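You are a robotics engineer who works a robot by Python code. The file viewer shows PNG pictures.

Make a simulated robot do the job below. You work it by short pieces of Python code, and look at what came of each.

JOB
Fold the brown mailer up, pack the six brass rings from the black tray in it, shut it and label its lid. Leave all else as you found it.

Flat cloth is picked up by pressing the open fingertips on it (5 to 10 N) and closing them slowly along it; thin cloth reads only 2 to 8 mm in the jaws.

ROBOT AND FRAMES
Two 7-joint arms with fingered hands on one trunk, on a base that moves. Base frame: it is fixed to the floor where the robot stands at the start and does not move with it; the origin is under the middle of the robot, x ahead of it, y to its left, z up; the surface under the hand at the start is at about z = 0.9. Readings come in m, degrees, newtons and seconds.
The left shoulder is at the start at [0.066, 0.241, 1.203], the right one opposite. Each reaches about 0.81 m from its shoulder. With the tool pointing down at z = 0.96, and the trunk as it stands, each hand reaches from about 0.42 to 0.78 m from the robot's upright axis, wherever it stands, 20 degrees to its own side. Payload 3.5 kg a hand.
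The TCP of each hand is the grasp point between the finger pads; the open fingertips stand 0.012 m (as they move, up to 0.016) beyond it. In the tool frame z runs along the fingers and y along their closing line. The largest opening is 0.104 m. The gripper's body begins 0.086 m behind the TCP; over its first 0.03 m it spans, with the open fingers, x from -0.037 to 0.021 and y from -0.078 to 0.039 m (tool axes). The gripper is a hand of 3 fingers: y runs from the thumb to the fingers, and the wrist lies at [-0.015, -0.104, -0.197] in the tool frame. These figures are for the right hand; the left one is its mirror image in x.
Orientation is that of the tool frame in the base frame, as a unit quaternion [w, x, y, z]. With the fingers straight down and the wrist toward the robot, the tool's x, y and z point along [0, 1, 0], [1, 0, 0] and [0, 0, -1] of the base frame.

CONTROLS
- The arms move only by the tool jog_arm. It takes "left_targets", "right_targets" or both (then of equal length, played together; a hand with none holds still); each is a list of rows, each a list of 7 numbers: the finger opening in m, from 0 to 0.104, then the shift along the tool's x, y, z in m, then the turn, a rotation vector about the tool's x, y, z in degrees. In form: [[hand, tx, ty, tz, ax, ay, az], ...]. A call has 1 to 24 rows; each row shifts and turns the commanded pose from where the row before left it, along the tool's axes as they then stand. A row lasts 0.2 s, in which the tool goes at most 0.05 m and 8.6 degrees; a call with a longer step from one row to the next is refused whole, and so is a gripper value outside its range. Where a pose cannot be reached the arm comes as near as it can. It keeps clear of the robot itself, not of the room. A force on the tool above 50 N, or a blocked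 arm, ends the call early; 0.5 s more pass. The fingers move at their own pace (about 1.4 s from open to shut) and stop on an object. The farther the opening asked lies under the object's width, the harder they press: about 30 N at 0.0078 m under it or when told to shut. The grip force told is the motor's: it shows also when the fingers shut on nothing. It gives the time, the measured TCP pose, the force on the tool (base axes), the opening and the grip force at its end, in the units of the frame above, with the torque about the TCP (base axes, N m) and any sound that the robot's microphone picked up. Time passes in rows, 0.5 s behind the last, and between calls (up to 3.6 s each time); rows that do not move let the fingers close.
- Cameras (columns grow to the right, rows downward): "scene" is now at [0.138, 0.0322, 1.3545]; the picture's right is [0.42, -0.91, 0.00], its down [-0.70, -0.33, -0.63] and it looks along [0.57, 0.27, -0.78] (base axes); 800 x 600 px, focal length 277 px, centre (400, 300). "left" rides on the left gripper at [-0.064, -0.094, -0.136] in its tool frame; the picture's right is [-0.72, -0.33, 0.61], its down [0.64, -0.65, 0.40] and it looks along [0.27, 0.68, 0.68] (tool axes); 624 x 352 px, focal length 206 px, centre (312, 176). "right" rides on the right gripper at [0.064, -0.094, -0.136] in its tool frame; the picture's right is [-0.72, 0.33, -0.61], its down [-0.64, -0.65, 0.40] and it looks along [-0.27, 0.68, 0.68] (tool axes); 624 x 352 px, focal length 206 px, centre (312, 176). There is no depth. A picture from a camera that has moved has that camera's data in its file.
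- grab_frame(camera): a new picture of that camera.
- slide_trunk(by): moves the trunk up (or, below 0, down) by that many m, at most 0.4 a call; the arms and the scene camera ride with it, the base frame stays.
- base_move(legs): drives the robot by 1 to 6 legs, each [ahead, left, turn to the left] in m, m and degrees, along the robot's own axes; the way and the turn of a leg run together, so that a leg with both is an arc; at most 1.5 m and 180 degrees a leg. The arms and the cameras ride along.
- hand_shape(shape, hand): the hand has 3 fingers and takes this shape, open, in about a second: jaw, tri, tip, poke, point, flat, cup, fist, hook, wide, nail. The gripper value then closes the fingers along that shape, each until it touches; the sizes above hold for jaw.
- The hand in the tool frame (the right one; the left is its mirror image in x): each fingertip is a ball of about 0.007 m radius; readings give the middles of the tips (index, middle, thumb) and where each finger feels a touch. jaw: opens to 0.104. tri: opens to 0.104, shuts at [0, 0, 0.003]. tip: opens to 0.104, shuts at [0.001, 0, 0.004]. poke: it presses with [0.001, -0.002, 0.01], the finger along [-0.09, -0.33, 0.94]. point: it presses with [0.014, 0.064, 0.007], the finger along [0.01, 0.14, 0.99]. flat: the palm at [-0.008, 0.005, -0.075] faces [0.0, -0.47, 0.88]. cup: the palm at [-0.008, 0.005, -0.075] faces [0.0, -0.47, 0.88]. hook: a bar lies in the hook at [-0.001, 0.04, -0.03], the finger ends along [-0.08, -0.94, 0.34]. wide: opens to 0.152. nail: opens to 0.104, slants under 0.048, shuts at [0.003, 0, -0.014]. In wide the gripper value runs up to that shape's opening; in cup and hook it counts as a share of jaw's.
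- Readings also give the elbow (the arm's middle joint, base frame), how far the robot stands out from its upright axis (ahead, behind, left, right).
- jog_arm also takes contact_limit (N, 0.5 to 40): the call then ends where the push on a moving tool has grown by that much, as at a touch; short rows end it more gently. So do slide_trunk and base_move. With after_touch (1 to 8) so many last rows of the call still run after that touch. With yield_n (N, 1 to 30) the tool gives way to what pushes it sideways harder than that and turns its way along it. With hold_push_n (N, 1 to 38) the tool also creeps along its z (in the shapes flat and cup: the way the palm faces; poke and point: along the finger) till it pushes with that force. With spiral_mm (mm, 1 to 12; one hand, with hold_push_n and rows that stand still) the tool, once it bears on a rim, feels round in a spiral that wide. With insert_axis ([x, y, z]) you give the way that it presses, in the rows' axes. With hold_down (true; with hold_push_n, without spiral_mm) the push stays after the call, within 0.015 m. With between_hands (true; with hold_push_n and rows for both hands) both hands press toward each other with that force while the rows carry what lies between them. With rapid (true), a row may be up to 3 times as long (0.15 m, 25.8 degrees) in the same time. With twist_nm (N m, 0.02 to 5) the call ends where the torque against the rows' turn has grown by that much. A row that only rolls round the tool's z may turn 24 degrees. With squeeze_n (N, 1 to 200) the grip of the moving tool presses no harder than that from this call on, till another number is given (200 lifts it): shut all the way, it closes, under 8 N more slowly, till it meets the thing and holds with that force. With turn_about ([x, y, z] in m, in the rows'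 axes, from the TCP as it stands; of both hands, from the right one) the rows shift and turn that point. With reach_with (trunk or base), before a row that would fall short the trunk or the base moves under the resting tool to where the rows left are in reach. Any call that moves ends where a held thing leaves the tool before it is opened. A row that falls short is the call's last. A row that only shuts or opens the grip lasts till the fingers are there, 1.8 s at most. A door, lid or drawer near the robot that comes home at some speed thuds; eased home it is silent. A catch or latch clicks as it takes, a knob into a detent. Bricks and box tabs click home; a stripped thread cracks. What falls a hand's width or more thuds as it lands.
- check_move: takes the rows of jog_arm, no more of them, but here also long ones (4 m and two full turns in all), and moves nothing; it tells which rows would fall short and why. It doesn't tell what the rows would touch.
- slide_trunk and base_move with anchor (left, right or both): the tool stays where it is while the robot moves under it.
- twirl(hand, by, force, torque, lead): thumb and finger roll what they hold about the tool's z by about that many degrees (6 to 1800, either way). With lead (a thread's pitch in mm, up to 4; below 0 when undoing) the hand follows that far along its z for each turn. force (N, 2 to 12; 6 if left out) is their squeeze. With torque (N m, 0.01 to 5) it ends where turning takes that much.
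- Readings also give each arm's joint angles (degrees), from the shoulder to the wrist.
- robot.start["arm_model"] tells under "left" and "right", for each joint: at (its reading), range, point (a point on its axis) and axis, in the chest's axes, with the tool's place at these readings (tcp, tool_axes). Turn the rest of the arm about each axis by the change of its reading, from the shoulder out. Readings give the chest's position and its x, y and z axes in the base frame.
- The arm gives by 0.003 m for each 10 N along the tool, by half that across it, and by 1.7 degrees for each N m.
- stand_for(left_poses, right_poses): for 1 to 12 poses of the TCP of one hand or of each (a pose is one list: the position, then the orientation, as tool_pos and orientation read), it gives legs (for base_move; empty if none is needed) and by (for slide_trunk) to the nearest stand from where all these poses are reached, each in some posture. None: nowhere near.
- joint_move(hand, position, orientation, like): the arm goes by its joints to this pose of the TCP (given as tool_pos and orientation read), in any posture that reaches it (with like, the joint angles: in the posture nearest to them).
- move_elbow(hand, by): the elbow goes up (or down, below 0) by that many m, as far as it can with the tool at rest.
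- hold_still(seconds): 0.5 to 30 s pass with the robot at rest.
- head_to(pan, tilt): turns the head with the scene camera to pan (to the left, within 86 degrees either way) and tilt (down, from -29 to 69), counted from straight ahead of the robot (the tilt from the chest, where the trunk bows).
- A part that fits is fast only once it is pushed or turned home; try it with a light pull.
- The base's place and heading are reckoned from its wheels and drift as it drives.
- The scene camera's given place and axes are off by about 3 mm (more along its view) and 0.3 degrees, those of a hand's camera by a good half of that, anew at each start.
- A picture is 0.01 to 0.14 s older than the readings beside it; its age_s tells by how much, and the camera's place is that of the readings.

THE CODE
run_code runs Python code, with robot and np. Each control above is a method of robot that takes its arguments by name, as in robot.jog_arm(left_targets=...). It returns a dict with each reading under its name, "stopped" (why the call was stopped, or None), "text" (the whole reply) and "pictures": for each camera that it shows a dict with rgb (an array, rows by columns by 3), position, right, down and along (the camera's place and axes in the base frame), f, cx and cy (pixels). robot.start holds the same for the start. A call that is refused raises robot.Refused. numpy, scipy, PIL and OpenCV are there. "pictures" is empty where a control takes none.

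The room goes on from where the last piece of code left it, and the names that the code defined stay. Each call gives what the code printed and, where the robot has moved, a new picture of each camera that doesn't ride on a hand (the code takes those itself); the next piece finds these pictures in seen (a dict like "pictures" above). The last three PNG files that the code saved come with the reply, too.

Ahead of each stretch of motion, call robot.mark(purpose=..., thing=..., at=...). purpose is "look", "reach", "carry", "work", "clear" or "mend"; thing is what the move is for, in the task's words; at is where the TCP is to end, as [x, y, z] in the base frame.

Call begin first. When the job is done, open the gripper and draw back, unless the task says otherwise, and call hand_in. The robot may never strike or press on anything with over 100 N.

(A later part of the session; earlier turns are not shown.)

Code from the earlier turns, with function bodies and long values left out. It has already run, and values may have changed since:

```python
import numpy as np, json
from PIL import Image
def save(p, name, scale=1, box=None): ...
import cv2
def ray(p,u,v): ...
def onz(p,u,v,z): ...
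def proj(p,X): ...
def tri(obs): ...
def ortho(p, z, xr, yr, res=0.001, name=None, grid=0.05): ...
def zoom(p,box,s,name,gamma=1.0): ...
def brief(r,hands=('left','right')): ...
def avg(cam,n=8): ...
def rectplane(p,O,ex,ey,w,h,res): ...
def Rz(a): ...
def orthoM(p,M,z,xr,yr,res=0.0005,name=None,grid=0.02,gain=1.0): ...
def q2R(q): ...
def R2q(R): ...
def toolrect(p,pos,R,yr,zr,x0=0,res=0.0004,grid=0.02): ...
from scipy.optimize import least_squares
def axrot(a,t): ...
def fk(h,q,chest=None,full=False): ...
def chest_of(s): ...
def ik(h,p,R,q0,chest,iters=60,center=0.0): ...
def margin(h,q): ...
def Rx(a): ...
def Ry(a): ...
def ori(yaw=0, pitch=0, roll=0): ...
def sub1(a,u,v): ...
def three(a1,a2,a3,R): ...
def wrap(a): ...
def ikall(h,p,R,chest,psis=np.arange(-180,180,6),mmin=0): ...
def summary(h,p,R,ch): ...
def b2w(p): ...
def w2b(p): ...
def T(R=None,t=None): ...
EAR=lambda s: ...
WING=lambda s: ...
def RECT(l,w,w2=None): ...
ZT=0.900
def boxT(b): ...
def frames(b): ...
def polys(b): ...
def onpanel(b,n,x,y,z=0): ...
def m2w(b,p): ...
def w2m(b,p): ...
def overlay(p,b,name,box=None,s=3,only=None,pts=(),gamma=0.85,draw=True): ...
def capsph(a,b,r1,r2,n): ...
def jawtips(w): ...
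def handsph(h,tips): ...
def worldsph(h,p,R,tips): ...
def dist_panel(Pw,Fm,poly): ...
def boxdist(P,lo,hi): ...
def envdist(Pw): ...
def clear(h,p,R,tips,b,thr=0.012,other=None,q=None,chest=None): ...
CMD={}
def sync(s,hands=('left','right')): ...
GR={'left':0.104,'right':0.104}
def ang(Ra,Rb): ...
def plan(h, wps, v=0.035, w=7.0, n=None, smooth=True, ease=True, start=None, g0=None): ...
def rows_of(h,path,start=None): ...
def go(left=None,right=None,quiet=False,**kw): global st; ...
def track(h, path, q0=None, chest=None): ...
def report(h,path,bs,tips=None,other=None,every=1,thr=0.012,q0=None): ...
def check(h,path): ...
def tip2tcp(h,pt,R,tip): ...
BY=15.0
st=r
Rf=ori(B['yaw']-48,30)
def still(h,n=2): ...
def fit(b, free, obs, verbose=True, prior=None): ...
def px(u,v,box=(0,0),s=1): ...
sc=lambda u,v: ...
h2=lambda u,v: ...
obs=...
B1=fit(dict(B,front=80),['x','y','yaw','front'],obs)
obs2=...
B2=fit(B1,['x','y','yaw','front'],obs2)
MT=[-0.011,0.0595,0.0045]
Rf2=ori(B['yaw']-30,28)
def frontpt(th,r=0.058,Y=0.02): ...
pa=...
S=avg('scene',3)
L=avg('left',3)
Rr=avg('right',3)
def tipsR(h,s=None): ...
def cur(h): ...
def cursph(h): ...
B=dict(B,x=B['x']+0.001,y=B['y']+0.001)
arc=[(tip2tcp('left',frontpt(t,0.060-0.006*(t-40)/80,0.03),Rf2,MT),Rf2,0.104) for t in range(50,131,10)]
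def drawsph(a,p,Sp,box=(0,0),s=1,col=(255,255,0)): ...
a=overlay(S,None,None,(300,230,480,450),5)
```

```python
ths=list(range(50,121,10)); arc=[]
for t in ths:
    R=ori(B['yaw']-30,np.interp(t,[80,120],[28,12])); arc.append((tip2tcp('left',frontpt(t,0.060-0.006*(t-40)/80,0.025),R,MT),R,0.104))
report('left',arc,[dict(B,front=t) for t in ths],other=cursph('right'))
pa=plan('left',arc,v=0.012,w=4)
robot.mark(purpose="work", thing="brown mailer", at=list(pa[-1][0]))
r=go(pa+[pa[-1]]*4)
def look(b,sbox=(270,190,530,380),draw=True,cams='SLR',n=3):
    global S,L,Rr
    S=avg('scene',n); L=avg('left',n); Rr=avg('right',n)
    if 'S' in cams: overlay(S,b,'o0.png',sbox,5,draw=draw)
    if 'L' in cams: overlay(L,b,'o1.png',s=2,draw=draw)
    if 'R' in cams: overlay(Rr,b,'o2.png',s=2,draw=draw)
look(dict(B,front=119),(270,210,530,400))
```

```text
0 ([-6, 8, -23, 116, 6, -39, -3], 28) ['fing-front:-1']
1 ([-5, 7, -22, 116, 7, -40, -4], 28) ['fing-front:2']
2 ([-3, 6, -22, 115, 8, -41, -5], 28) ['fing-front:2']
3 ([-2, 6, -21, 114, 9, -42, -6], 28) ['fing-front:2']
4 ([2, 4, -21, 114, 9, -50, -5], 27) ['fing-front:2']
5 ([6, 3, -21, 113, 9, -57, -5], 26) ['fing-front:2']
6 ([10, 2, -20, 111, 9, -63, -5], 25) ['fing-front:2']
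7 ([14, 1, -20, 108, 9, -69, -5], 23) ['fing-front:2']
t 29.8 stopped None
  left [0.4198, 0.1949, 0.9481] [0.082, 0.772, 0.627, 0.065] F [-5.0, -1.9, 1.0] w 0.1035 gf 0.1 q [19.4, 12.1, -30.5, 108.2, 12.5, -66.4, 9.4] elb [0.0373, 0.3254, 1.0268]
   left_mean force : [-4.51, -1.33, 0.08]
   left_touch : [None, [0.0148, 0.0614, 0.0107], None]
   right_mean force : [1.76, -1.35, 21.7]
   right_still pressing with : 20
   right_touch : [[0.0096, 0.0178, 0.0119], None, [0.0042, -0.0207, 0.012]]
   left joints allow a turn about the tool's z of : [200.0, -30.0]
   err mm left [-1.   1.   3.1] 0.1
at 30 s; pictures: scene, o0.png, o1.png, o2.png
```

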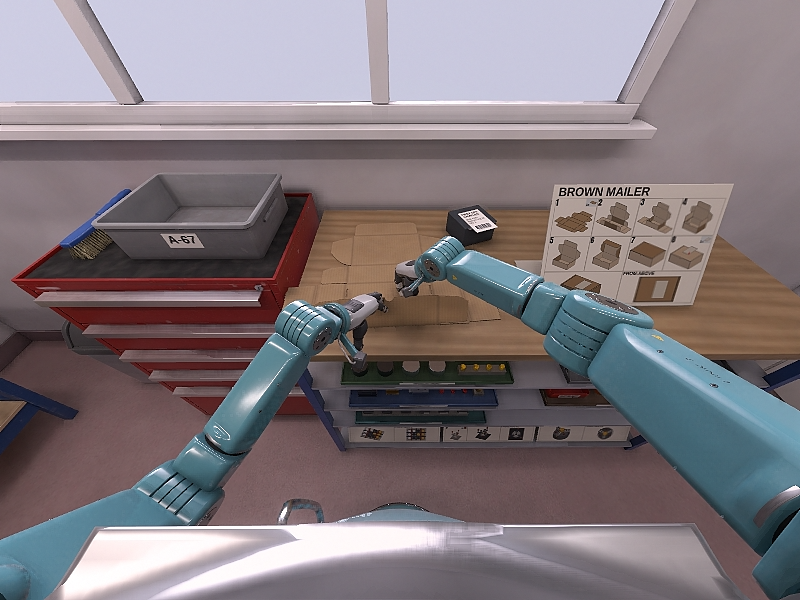

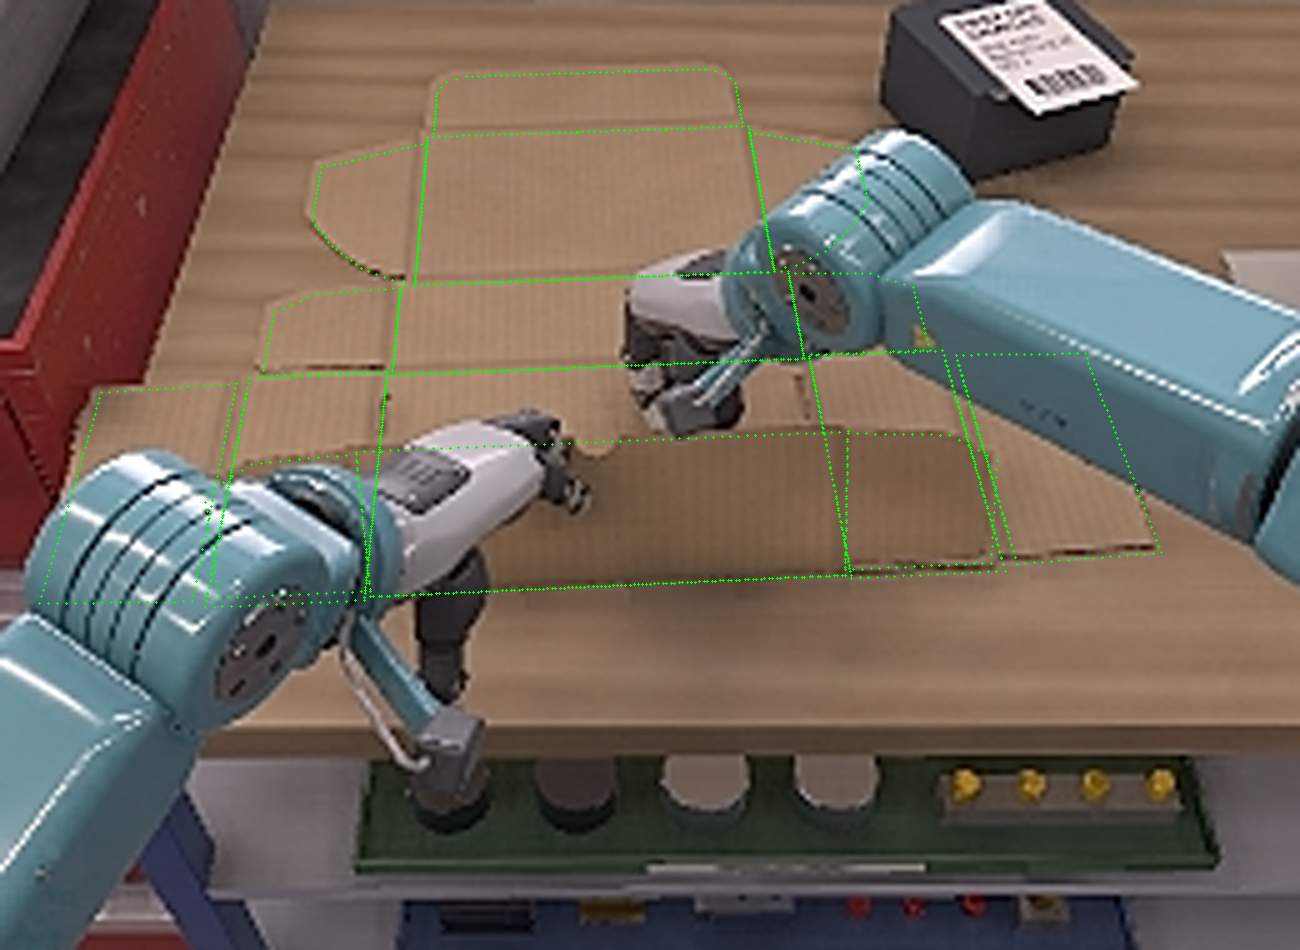

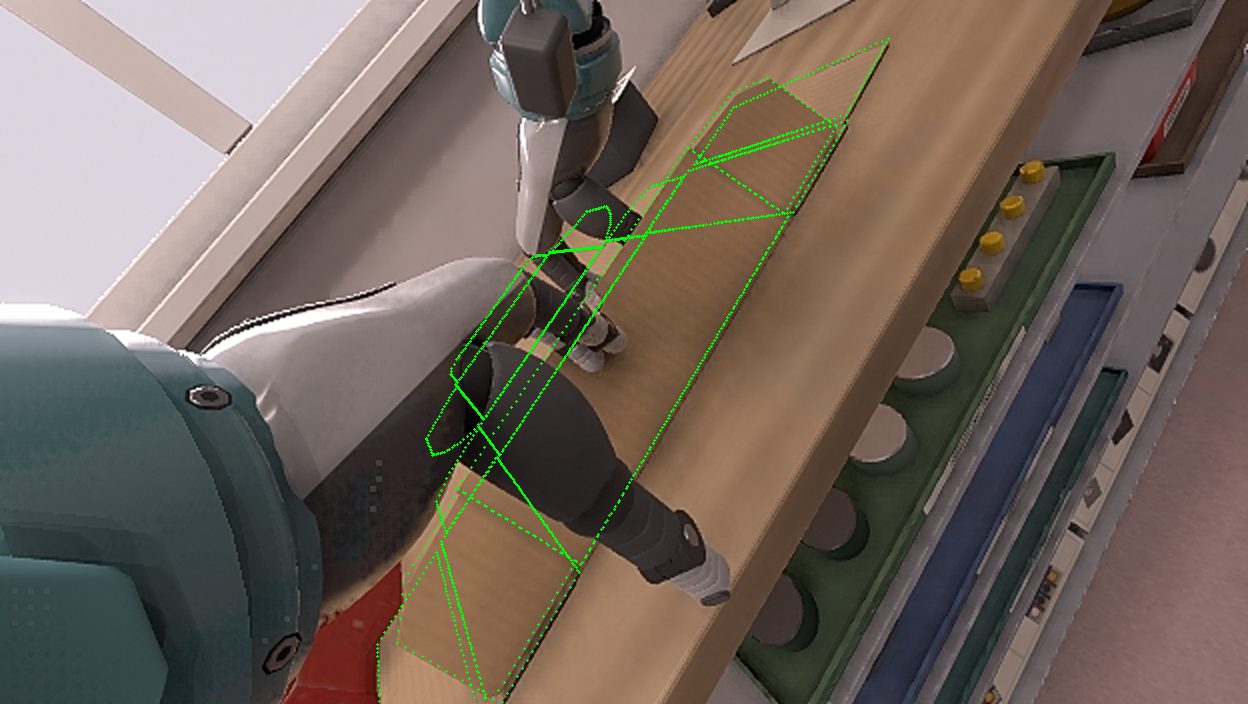

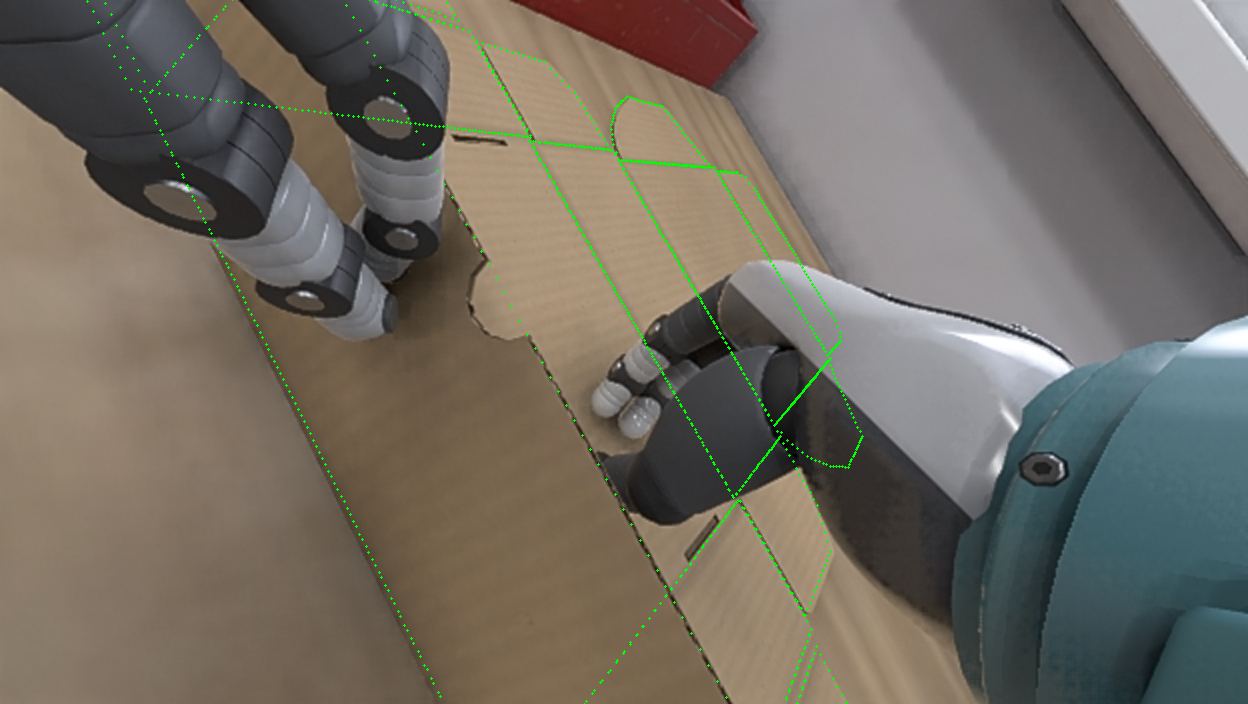

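```python
R1_=ori(B['yaw']-28,10); R2_=ori(B['yaw']-15,3)
wps=[(tip2tcp('left',frontpt(95,0.058,0.028),R1_,MT),R1_,0.104),(tip2tcp('left',frontpt(72,0.064,0.04),R1_,MT),R1_,0.104),(tip2tcp('left',m2w(B,[-0.115,0.075,0.115]),R2_,MT),R2_,0.095)]
pa=plan('left',wps,v=0.02); report('left',pa,dict(B,front=88),other=cursph('right'),every=2)
robot.mark(purpose="clear", thing="brown mailer", at=list(pa[-1][0]))
r=go(pa)
look(dict(B,front=88),(270,210,530,400))
```

```text
0 ([18, 11, -31, 110, 11, -69, 10], 33) ['fing-front:-8']
2 ([14, 13, -31, 118, 9, -73, 13], 26) []
4 ([14, 14, -32, 122, 6, -81, 18], 21) []
6 ([20, 12, -32, 126, 4, -96, 24], 17) []
7 ([22, 11, -31, 127, 5, -100, 25], 15) []
t 31.9 stopped None
  left [0.3525, 0.208, 1.0176] [0.018, 0.687, 0.726, 0.018] F [-0.1, 0.8, 0.4] w 0.0969 gf 0.1 q [23.2, 11.9, -32.2, 126.8, 5.8, -99.8, 26.1] elb [0.0543, 0.3269, 1.0333]
   right_still pressing with : 20
   right_touch : [[0.0105, 0.0177, 0.013], None, [0.0038, -0.0225, 0.0128]]
   left joints allow a turn about the tool's z of : [230.0, -40.0]
   err mm left [-0.9 -0.4  1.2] 0.1
at 32 s; pictures: scene, o0.png, o1.png, o2.png
```

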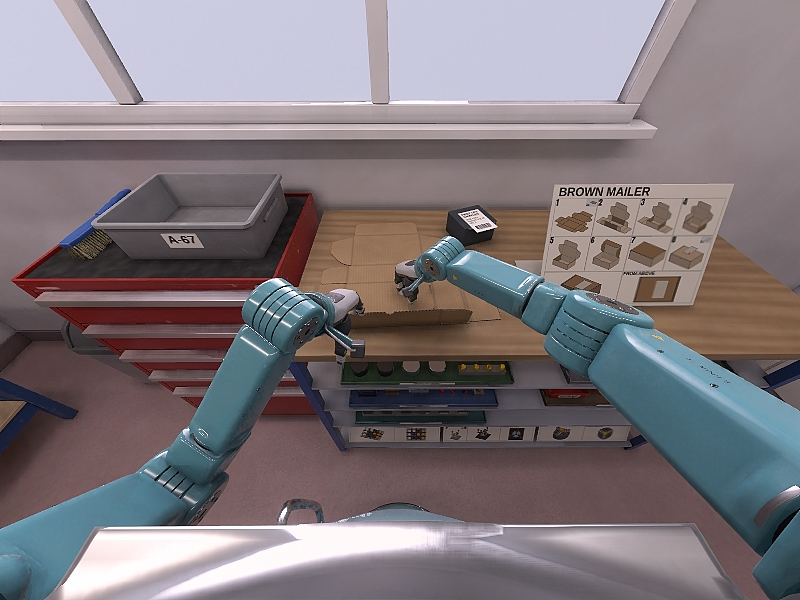

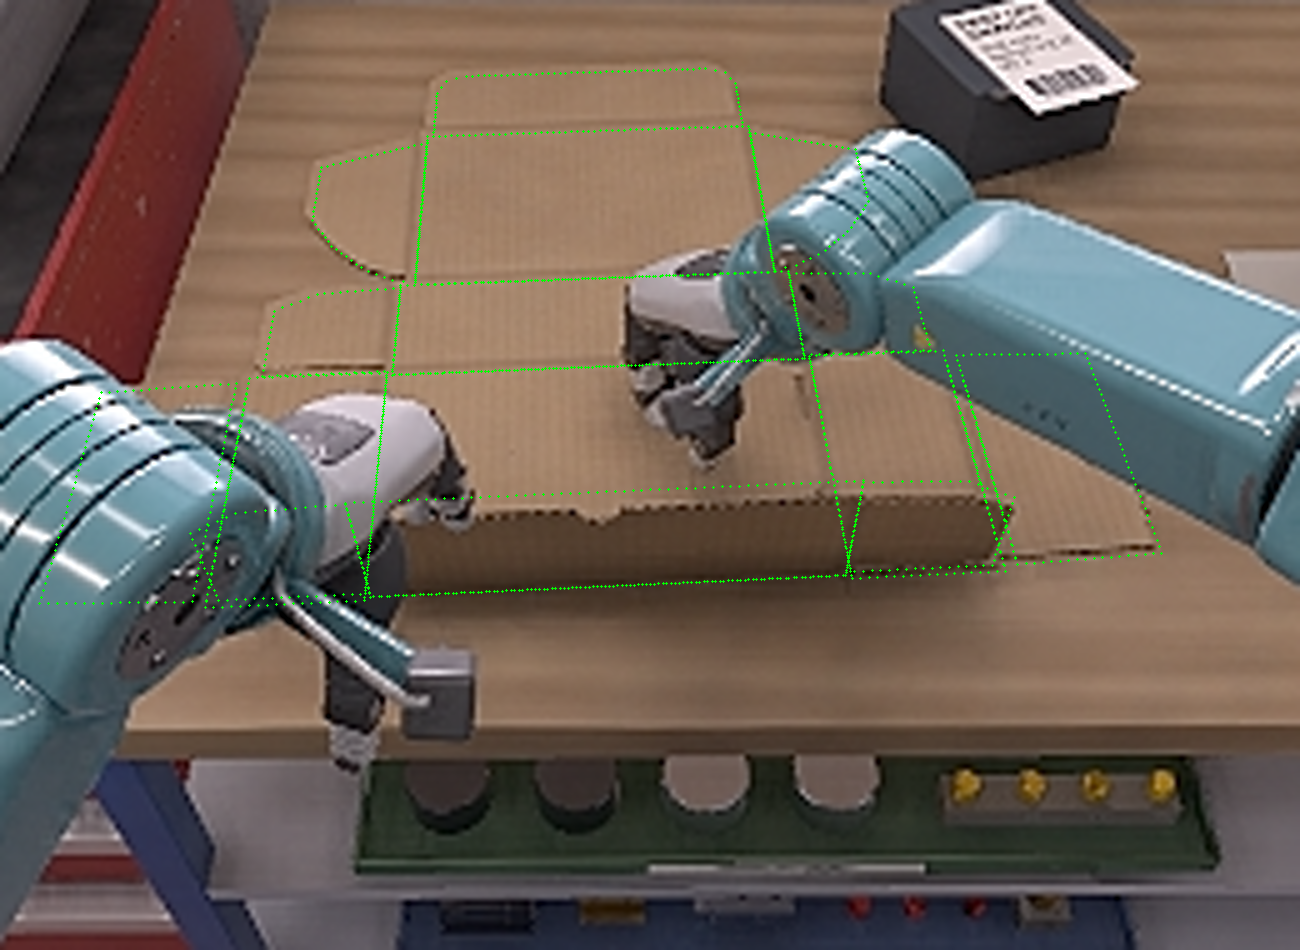

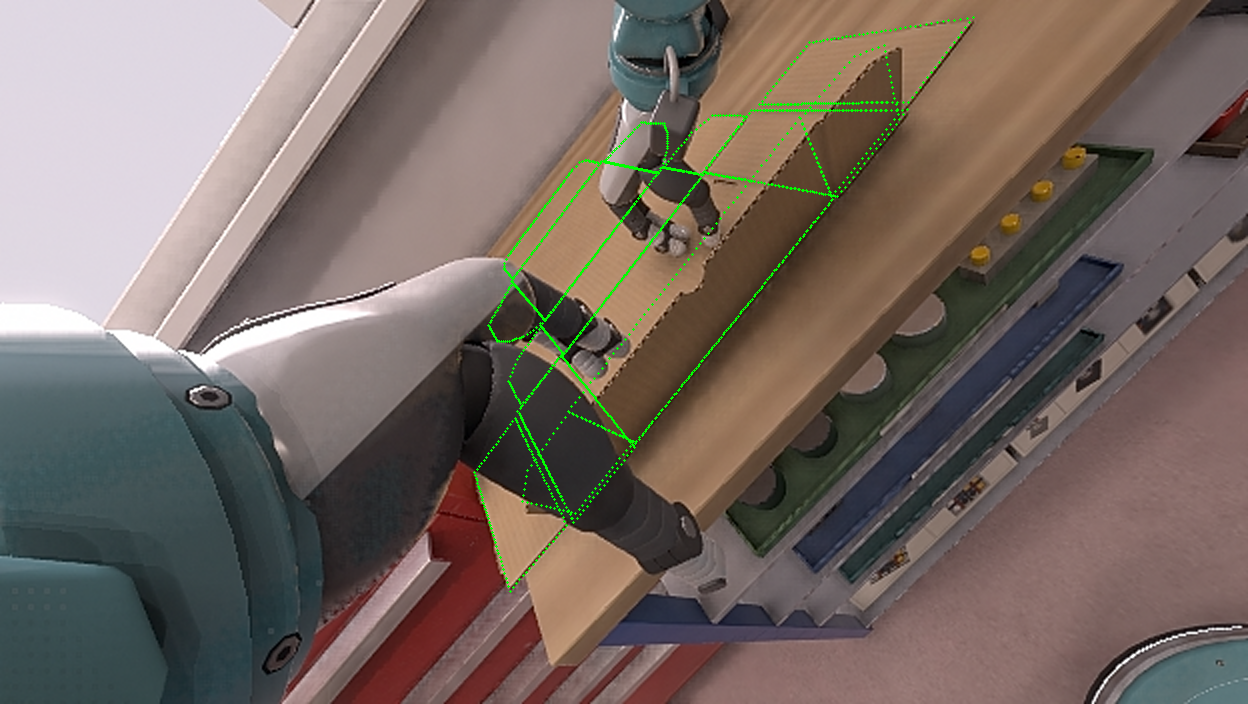

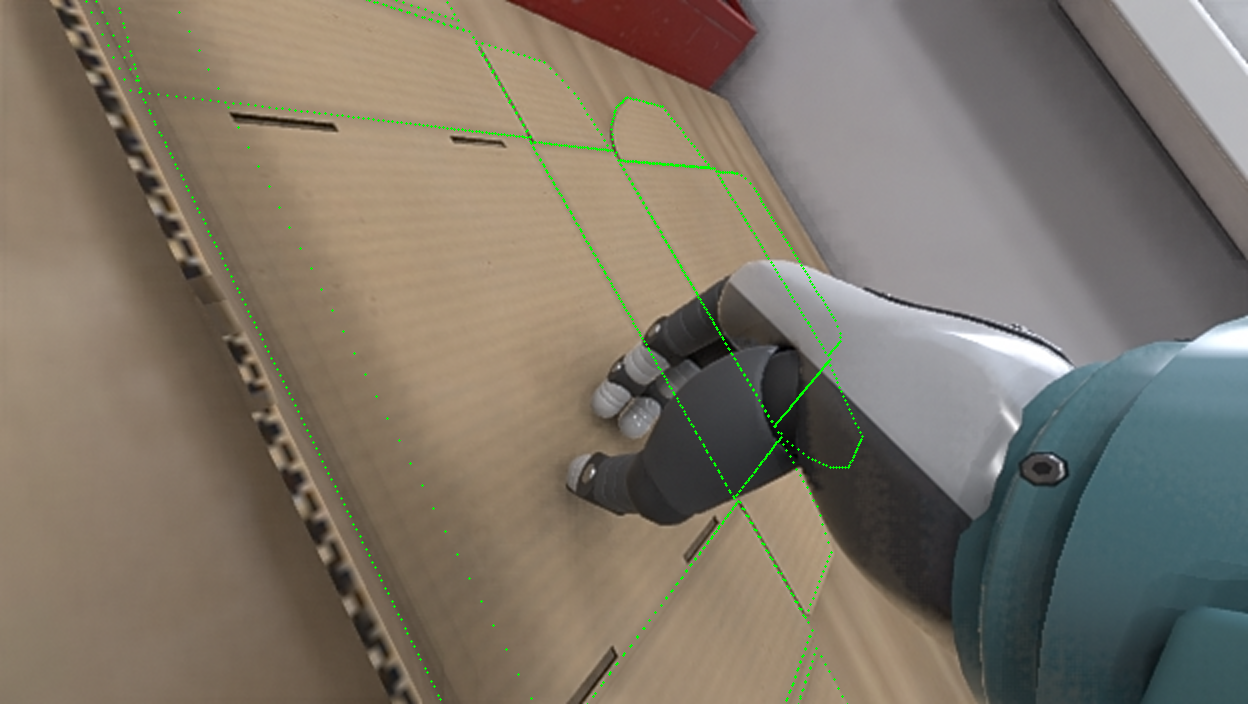

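```python
B=dict(B,front=80)
def hs(yaw,psi,phi,rho,h='right'):
    # right hand: psi=90 points left. left hand is the mirror image.
    s=1 if h=='right' else -1
    ps,ph,ro=np.radians([psi,phi,rho])
    z=np.array([np.cos(ps)*np.cos(ph),np.sin(ps)*np.cos(ph),-np.sin(ph)]); y0=np.array([np.sin(ps),-np.cos(ps),0]); x0=np.cross(y0,z)
    y=y0*np.cos(ro)-x0*np.sin(ro)
    z=z*[1,s,1]; y=y*[1,s,1]
    return Rz(yaw)@np.array([np.cross(y,z),y,z]).T
c=b2w([0.03,-0.268,0]); BT=dict(B,x=c[0],y=c[1],yaw=BY)
def tilted(b,t,xe=-0.03,**k):
    e=m2w(b,[xe,0,0]); c=e+Rz(b['yaw'])@Ry(-t)@np.array([-xe,0,0.0015]); return dict(b,x=c[0],y=c[1],z=c[2],tilt=t,**k)
BS=tilted(BT,18,back=-8,lid=-3)
print(w2m(BT,onpanel(BS,'lid',0.05,-0.11)))
ch=chest_of(st)
def ftip(w): return jawtips(w)[:2].mean(0)
for psi,phi,rho,w in [(75,10,45,0.08),(70,15,40,0.08),(80,10,60,0.08),(65,15,30,0.08)]:
    R=hs(BY,psi,phi,rho); p=tip2tcp('right',onpanel(BS,'lid',0.05,-0.115,-0.018),R,ftip(w))
    print((psi,phi,rho),summary('right',p,R,ch),clear('right',p,R,jawtips(w),BS))
for th,psi,phi,rho,w in [(60,78,10,15,0.07),(90,80,10,0,0.06),(122,80,10,-15,0.06)]:
    b=dict(BT,back=th,lid=10); R=hs(BY,psi,phi,rho); p=tip2tcp('right',onpanel(b,'lid',0.036,-0.10,-0.010),R,ftip(w))
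    print(th,summary('right',p,R,ch),clear('right',p,R,jawtips(w),b,other=worldsph('left',m2w(BT,[-0.031,0.02,0.014]),ori(BY),jawtips(0.06))[0]))
print(summary('left',m2w(BT,[-0.031,0.02,0.014]),ori(BY),ch),clear('left',m2w(BT,[-0.031,0.02,0.014]),ori(BY),jawtips(0.06),dict(BT,back=122,lid=10)))
print(summary('left',m2w(BT,[-0.031,0.02,0.014]),ori(BY,18),ch))
print(st['right_joint angles'])
```

```text
[ 0.19770808 -0.11        0.0542648 ]
(75, 10, 45)  | q6+ psi -30..138 best 90 m51 [ 67  28 -90  59 -68  15 -98] | q6- psi -30..138 best 90 m51 [ 67  28 -90  59 112 -15  82] ['palm-eBR:9', 'fing-lid:6', 'fing-wR:-10']
(70, 15, 40)  | q6+ psi -24..138 best 78 m42 [  60   28  -78   67 -122   21  -57] | q6- psi -30..138 best 72 m51 [ 57  28 -71  67  57 -23 118] ['fing-eBR:9', 'palm-eBR:6', 'fing-lid:5', 'fing-wR:-9']
(80, 10, 60)  | q6+ psi -30..138 best 60 m41 [ 60  19 -58  43 -84  46 -99] | q6- psi -30..138 best 60 m41 [ 60  19 -58  43  96 -46  81] ['fing-lid:8', 'fing-wR:-8']
(65, 15, 30)  | q6+ psi -30..138 best 36 m18 [  36   16  -36   71 -146   31  -79] | q6- psi -30..138 best 54 m46 [ 44  23 -53  71  31 -25 121] ['fing-eBR:2', 'palm-eBR:-2', 'fing-lid:4', 'fing-wR:-9']
60  | q6+ psi -30..132 best 42 m48 [  28   26  -34   86 -116   24 -115] | q6- psi -30..132 best 66 m58 [ 42  37 -59  86  50  -9  97] ['fing-lid:0', 'fing-wR:-11', 'palm-wR:11']
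90  | q6+ psi -12..132 best 66 m49 [ 32  41 -55  95  60   1  71] | q6- psi -24..132 best 42 m49 [ 18  29 -30  95  84 -18  31] ['fing-lid:0', 'fing-wR:-11', 'palm-wR:-6']
122  | q6+ psi -24..132 best 54 m48 [ 12  36 -39  96  -7  14 112] | q6- psi -24..132 best 84 m45 [  36   48  -77   96 -112  -27 -127] ['palm-eFR:11', 'flange-eFR:11', 'fing-lid:-2', 'fing-wR:-9', 'palm-wR:-12']
 | q6+ psi -18..138 best 114 m20 [  90   13 -125  104 -144   68  -64] | q6- psi -18..138 best 96 m38 [  77   19 -109  104   29  -76  103] ['fing-bench:3', 'fing-base:0', 'thumb-base:1', 'thumb-front:-0', 'fing-lid:3', 'palm-lid:-2', 'flange-lid:1', 'flange-tuck:-5', 'wrist-tuck:-26']
 | q6+ psi -24..132 best 0 m18 [   3   -2  -36  108  146   64 -143] | q6- psi -24..132 best 30 m36 [ 20  14 -56 108 -25 -76  60]
[66.4, 6.9, -75.9, 48.8, -126.4, 43.7, -164.5]
at 32 s; pictures: none, as the robot has not moved
```

```python
sync(st,['right'])
pr=plan('right',[(m2w(B,[0.012,-0.06,0.07]),None,0.03),(m2w(B,[0.0,-0.19,0.135]),ori(B['yaw']+22,12),0.08)],v=0.03)
RL=ori(B['yaw'])
pl=plan('left',[(m2w(B,[-0.09,0.085,0.12]),ori(B['yaw']-8),0.08),(m2w(B,[-0.03,0.035,0.10]),RL,0.06),(m2w(B,[-0.03,0.02,0.021]),RL,0.06)],v=0.025)
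pr2=pr+[pr[-1]]*20
for i,x in enumerate(pl):
    print(i,clear('left',x[0],x[1],jawtips(x[2]),B,other=worldsph('right',pr2[i][0],pr2[i][1],jawtips(pr2[i][2]))[0]),clear('right',pr2[i][0],pr2[i][1],jawtips(pr2[i][2]),B))
check('left',pl); check('right',pr)
```

```text
0 [] []
1 [] []
2 [] []
3 [] []
4 [] []
5 [] []
6 [] []
7 [] []
8 ['thumb-front:11'] []
9 ['thumb-front:5'] []
10 ['fing-bench:10', 'thumb-bench:11', 'fing-base:7', 'thumb-base:8', 'thumb-front:2'] []
check left every row is in reach
left fingertips at the last pose, as now bent (base frame): [[0.564, 0.209, 0.918], [0.559, 0.225, 0.918], [0.457, 0.18, 0.919]]
check right every row is in reach
right fingertips at the last pose, as now bent (base frame): [[0.612, 0.023, 1.021], [0.623, 0.01, 1.022], [0.589, -0.004, 1.015]]
at 32 s; pictures: scene
```

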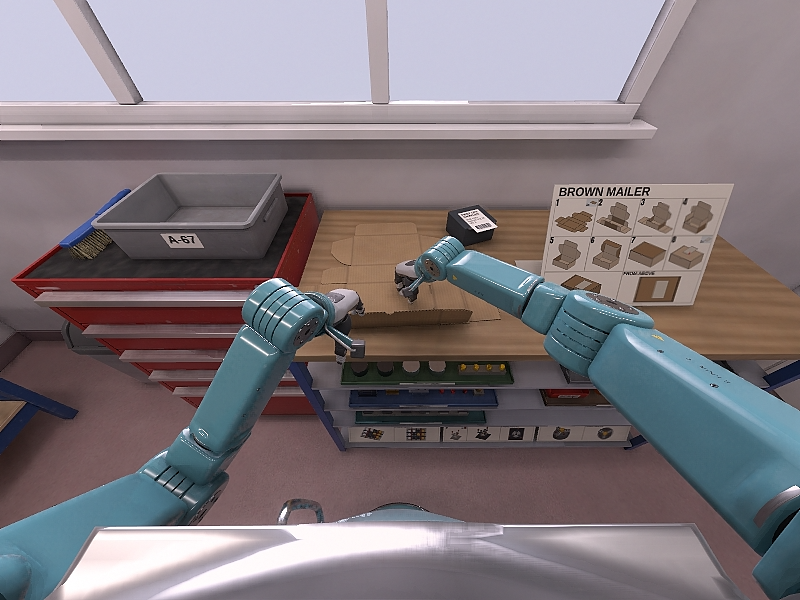

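```python
robot.mark(purpose="reach", thing="brown mailer", at=list(pl[-1][0]))
r=go(pl,pr)
robot.mark(purpose="carry", thing="brown mailer", at=list(m2w(BT,[-0.03,0.02,0.014])))
r=go(left=still('left',3),hold_push_n=8,hold_down=True)
loc=w2m(B,st['left_tool_pos']); print(loc)
look(B,(270,210,530,400),cams='L')
```

```text
t 35.2 stopped None
  left [0.5115, 0.1976, 0.9211] [0.0, 0.586, 0.81, -0.001] F [0.5, -0.4, 0.5] w 0.0597 gf 0.0 q [45.5, 2.8, -47.2, 72.2, 4.5, -75.1, 48.4] elb [0.1553, 0.3015, 1.0909]
  right [0.6031, 0.0062, 1.0237] [0.045, 0.418, 0.903, 0.091] F [-0.5, 0.5, 0.5] w 0.0781 gf 0.1 q [67.3, 39.2, -70.4, 86.1, -129.3, 45.4, -154.3] elb [0.3336, -0.3177, 1.2028]
   left joints allow a turn about the tool's z of : [90.0, -60.0]
   right joints allow a turn about the tool's z of : [130.0, -10.0]
   err mm left [1.2 0.7 0.1] 0.1
   err mm right [ -1.1  -0.4 -11.3] 0.5
t 36.1 stopped None
  left [0.51, 0.197, 0.9154] [0.001, 0.585, 0.811, 0.001] F [-0.5, 1.0, 4.1] w 0.0593 gf 0.0 q [45.1, 2.6, -47.4, 71.2, 3.9, -73.7, 48.7] elb [0.1561, 0.3012, 1.0947]
   left_mean force : [-0.36, 0.22, 0.78]
   left_still pressing with : 8
   left_touch : [[-0.009, 0.0391, 0.0117], [0.0083, 0.0368, 0.012], [-0.0036, -0.0427, 0.0107]]
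   right_mean force : [-0.05, -0.05, 0.0]
   left joints allow a turn about the tool's z of : [80.0, -50.0]
   err mm left [0. 0. 0.] 0.0
[-0.03021727  0.02022784  0.0154    ]
at 36 s; pictures: scene, o1.png
```

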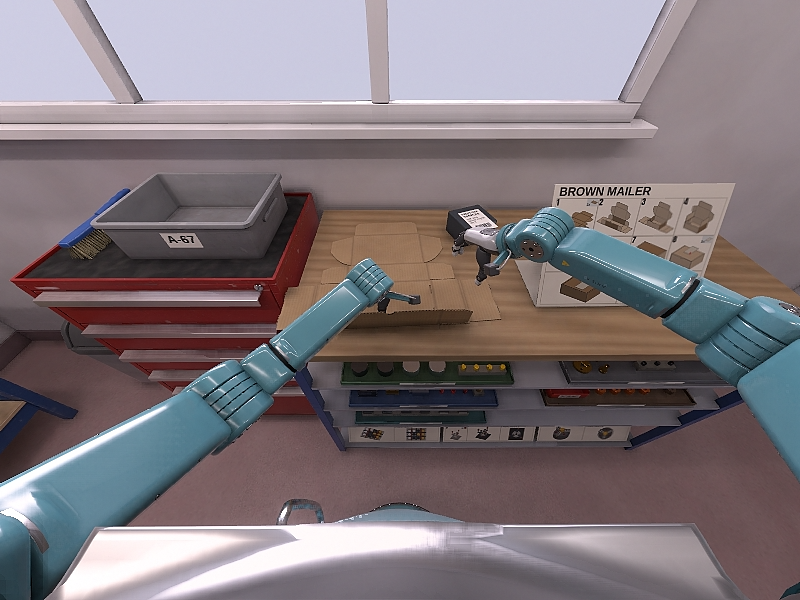

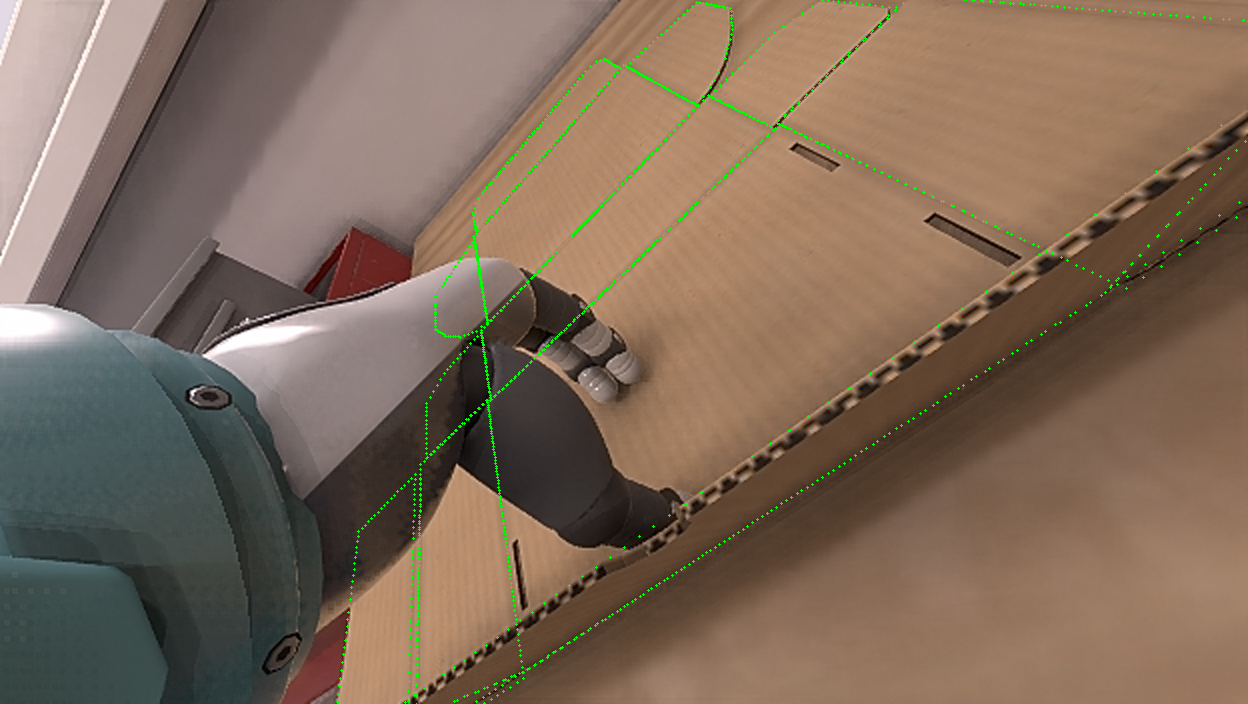

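```python
sync(st); GR['right']=0.08
pt=m2w(BT,loc); pt[2]=CMD['left'][0][2]
pl=plan('left',[(pt,ori(BY),0.06)],v=0.016)
r=go(left=pl+[pl[-1]],hold_push_n=8,hold_down=True)
B=dict(BT); look(B,(260,220,540,410),cams='SLR')
```

```text
t 38.8 stopped None
  left [0.3896, 0.162, 0.9159] [0.004, 0.608, 0.794, -0.001] F [2.9, 0.6, 10.1] w 0.0633 gf 11.9 q [28.7, 11.0, -51.3, 104.1, -2.5, -87.8, 52.5] elb [0.0754, 0.3229, 1.0414]
   left_still pressing with : 8
   left_touch : [None, [0.0106, 0.038, 0.0122], [-0.0022, -0.0438, 0.0094]]
   left joints allow a turn about the tool's z of : [170.0, -50.0]
   err mm left [0. 0. 0.] 0.0
at 39 s; pictures: scene, o0.png, o1.png, o2.png
```

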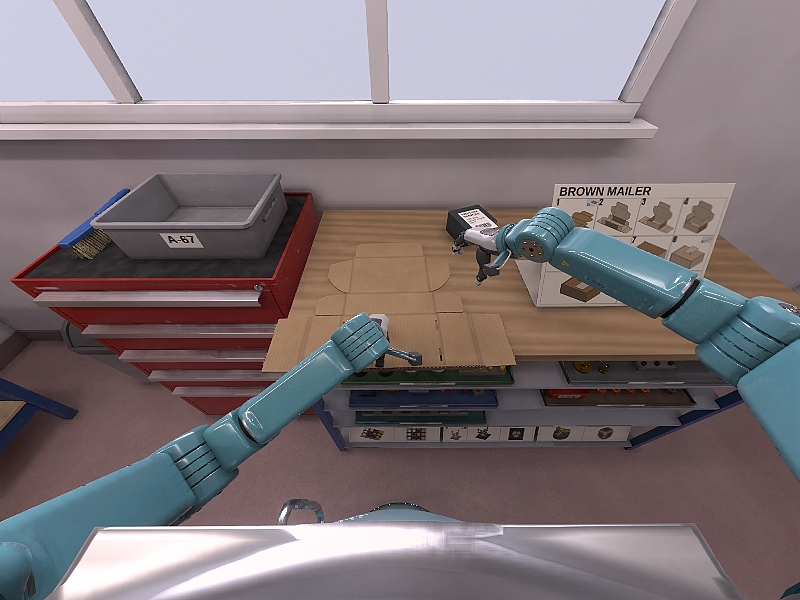

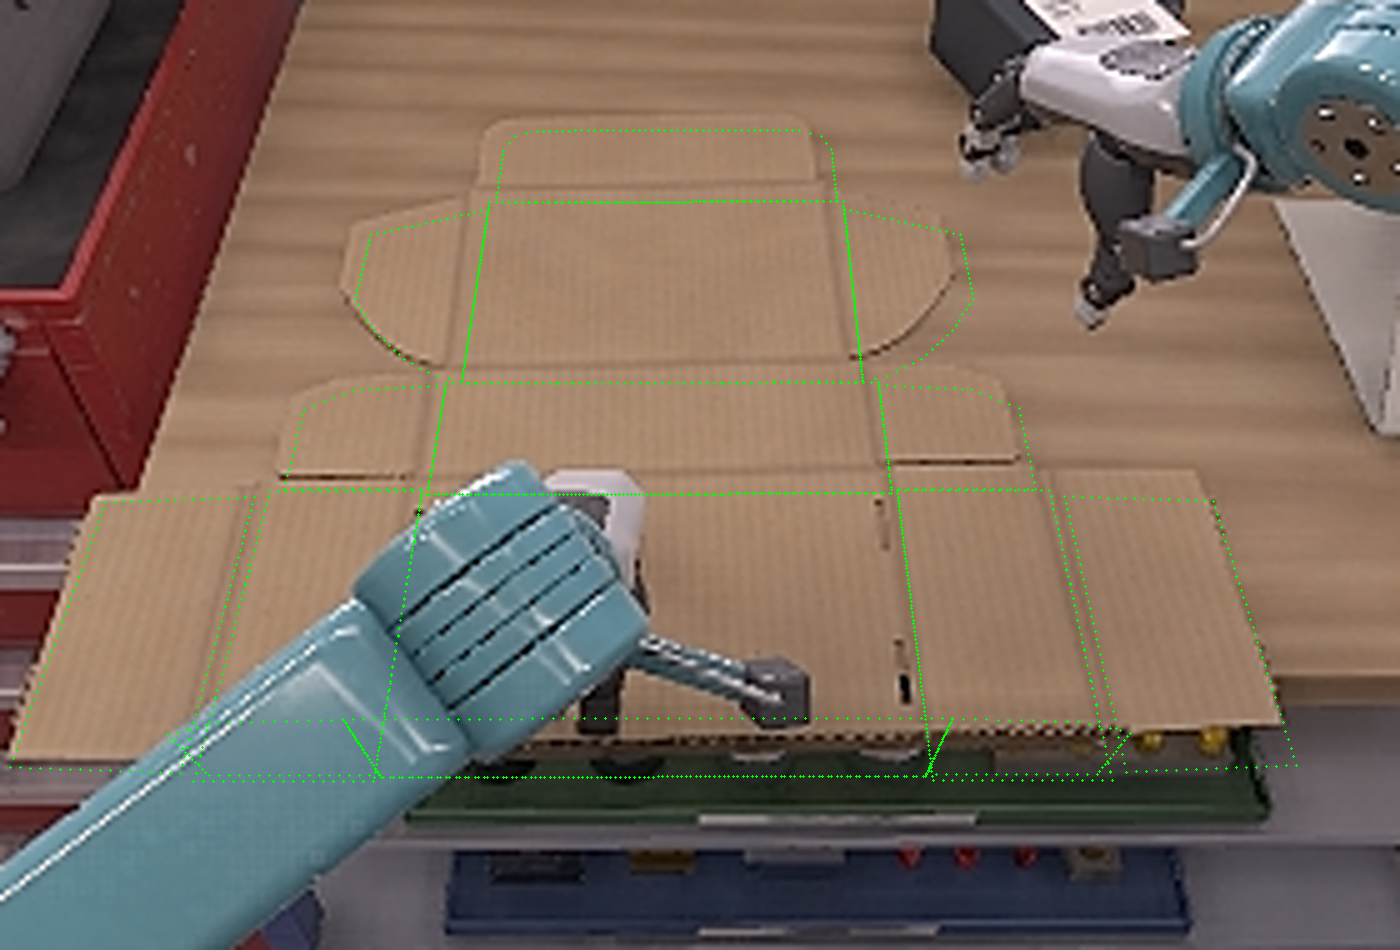

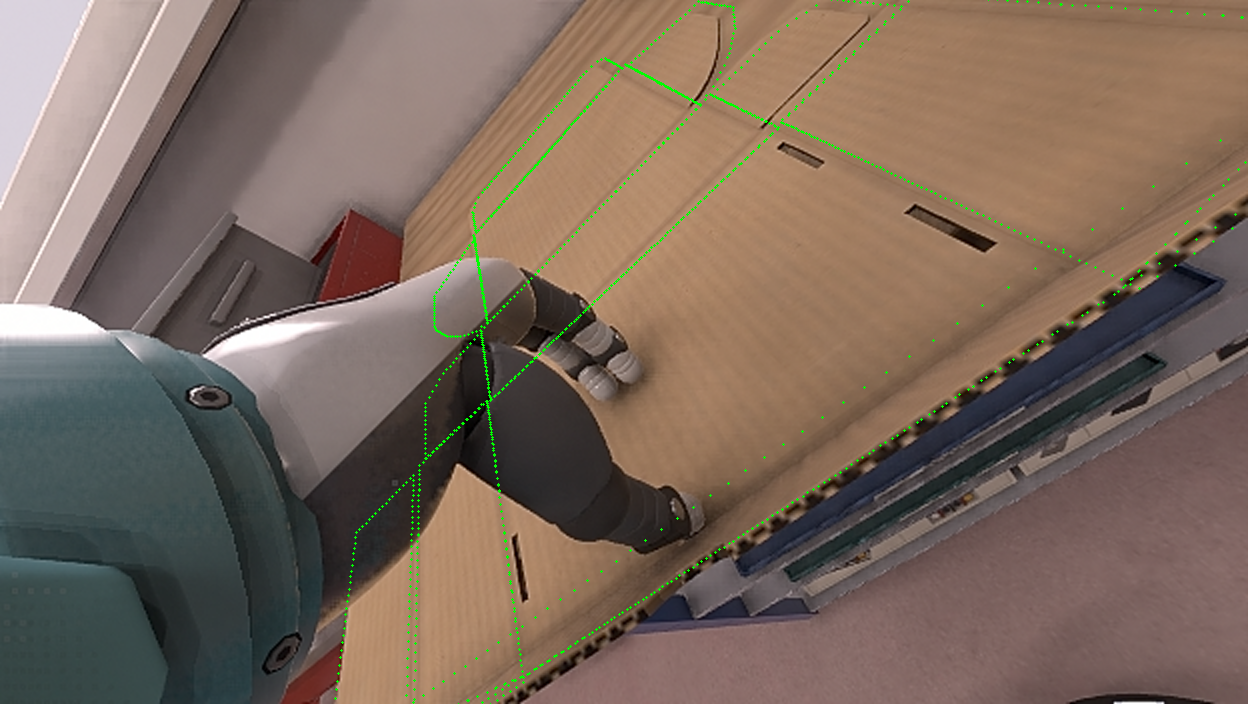

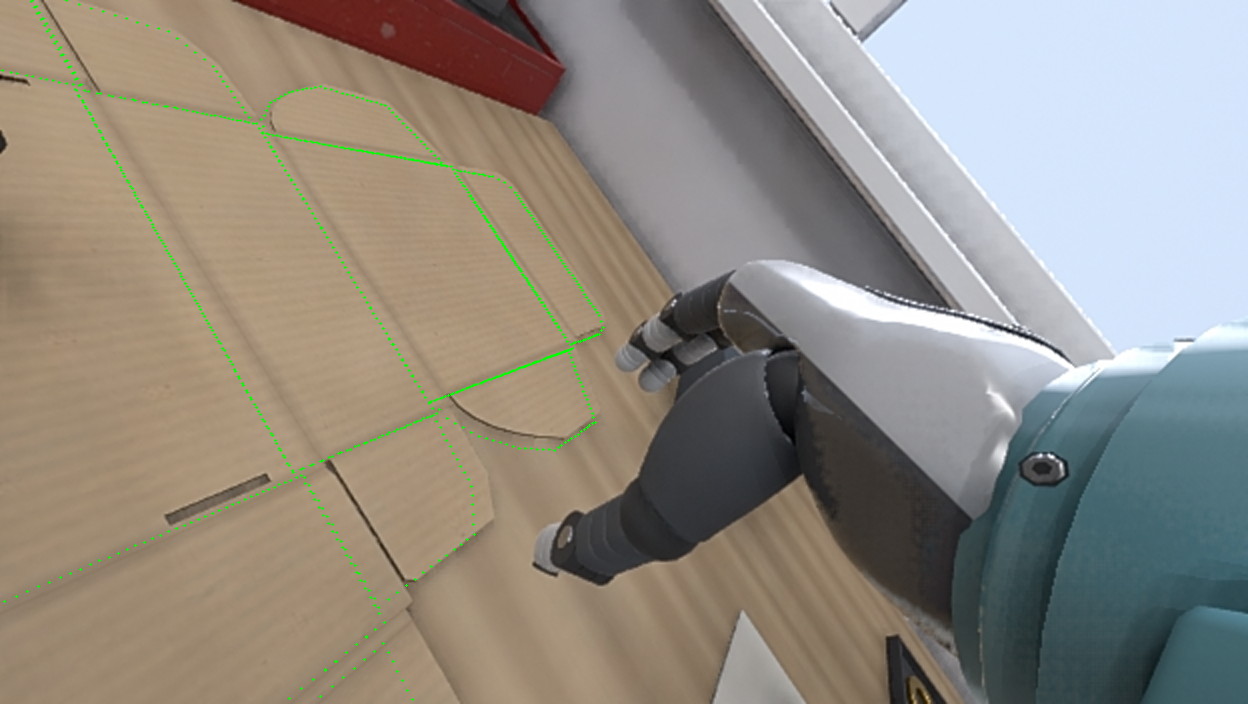

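```python
obs=[(L,'base',(-0.057,-0.115),h2(988,246)),(L,'base',(-0.025,-0.115),h2(912,209)),(L,'base',(0.025,-0.115),h2(819,163)),(L,'base',(0.057,-0.115),h2(783,145)),(L,'base',(0.025,0.115),h2(515,536)),(L,'base',(-0.025,0.115),h2(526,601)),
(Rr,'base',(0.025,-0.115),h2(168,519)),(Rr,'base',(0.057,-0.115),h2(268,478)),(Rr,'eBR',(0.074,0.003),h2(408,581)),(Rr,'lid',(0.002,-0.110),h2(451,397)),(Rr,'eBL',(0,-0.003),h2(99,92)),
(L,'front',((0.076,-0.1),(0.076,0.1)),h2(800,523)),(L,'front',((0.076,-0.1),(0.076,0.1)),h2(1150,268))]
obs.pop(5)
B=fit(B,['x','y','yaw','front'],obs)
print(w2b([B['x'],B['y'],0.9]), w2m(B,st['left_tool_pos']), st['left_fingertips'], st['left_torque'])
print('tray corner',w2b(onz(Rr,444,318,0.915)),'ring',w2b(onz(Rr,460,345,0.91)),'card foot',w2b(onz(Rr,371.5,305.5,0.902)))
print('edge',w2b(onz(S,520,355.3,0.9)))
zoom(Rr,(400,280,520,352),10,'z0.png',0.7)
```

```text
{'x': 0.4303, 'y': 0.1523, 'yaw': 16.6, 'front': 65.2} res [[2.8, -3.8], [-0.2, -4.1], [1.5, -1.7], [-1.5, -2.4], [-6.8, -40.2], [-0.8, -3.1], [-1.0, -3.2], [-0.9, -0.6], [-3.2, -3.8], [0.4, -0.6], [5.3, 0.0], [-1.2, 0.0]]
[ 0.03925378 -0.26794597  0.9       ] [-0.03619519  0.02090111  0.0159    ] [[-0.006, 0.0364, 0.0045], [0.0105, 0.0381, 0.0035], [0.0, -0.038, 0.0042]] [0.01, 0.07, -0.04]
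tray corner [ 0.51529374 -0.84646327  0.915     ] ring [ 0.51273939 -0.91362662  0.91      ] card foot [ 0.33076748 -0.65170143  0.902     ]
edge [ 0.00236463 -0.56474737  0.9       ]
at 39 s; pictures: z0.png
```

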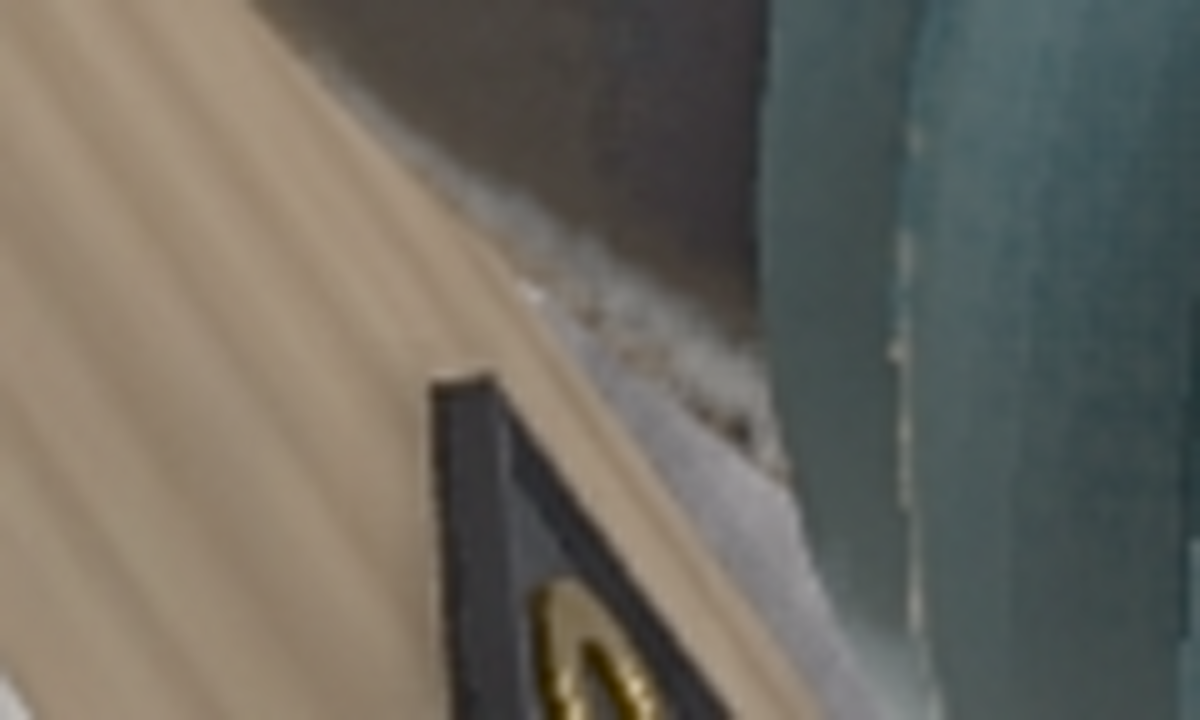

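```python
B['x']-=0.001
def rock(h,t0,t1,xe,n):
    p0,R0=CMD[h]; e=m2w(dict(B,yaw=B['yaw']),[xe,0.02,0]); out=[]
    for t in np.linspace(t0,t1,n+1)[1:]:
        Q=Rz(BY)@Ry(-(t-t0))@Rz(-BY); out.append((e+Q@(p0-e),Q@R0,GR[h]))
    return out
sync(st,['left'])
pl=rock('left',0,18,-0.038,6); check('left',pl)
robot.mark(purpose="work", thing="brown mailer", at=list(pl[-1][0]))
r=go(left=pl+[pl[-1]],hold_push_n=8,hold_down=True)
BS=tilted(B,18,-0.038,back=-8,lid=-3); look(BS,(260,200,540,410))
```

```text
check left every row is in reach
left fingertips at the last pose, as now bent (base frame): [[0.419, 0.164, 0.917], [0.417, 0.181, 0.918], [0.349, 0.152, 0.895]]
t 40.5 stopped None
  left [0.3825, 0.1603, 0.9154] [0.097, 0.603, 0.783, 0.122] F [-0.5, -0.2, 9.0] w 0.0541 gf 1.1 q [21.2, 15.4, -58.4, 109.4, -24.2, -77.3, 62.0] elb [0.0349, 0.3316, 1.0269]
   left_still pressing with : 8
   left_touch : [[-0.009, 0.0376, 0.0113], [0.0113, 0.0358, 0.0113], [-0.0037, -0.0364, 0.0118]]
   left joints allow a turn about the tool's z of : [270.0, -40.0]
   err mm left [0. 0. 0.] 0.0
at 41 s; pictures: scene, o0.png, o1.png, o2.png
```

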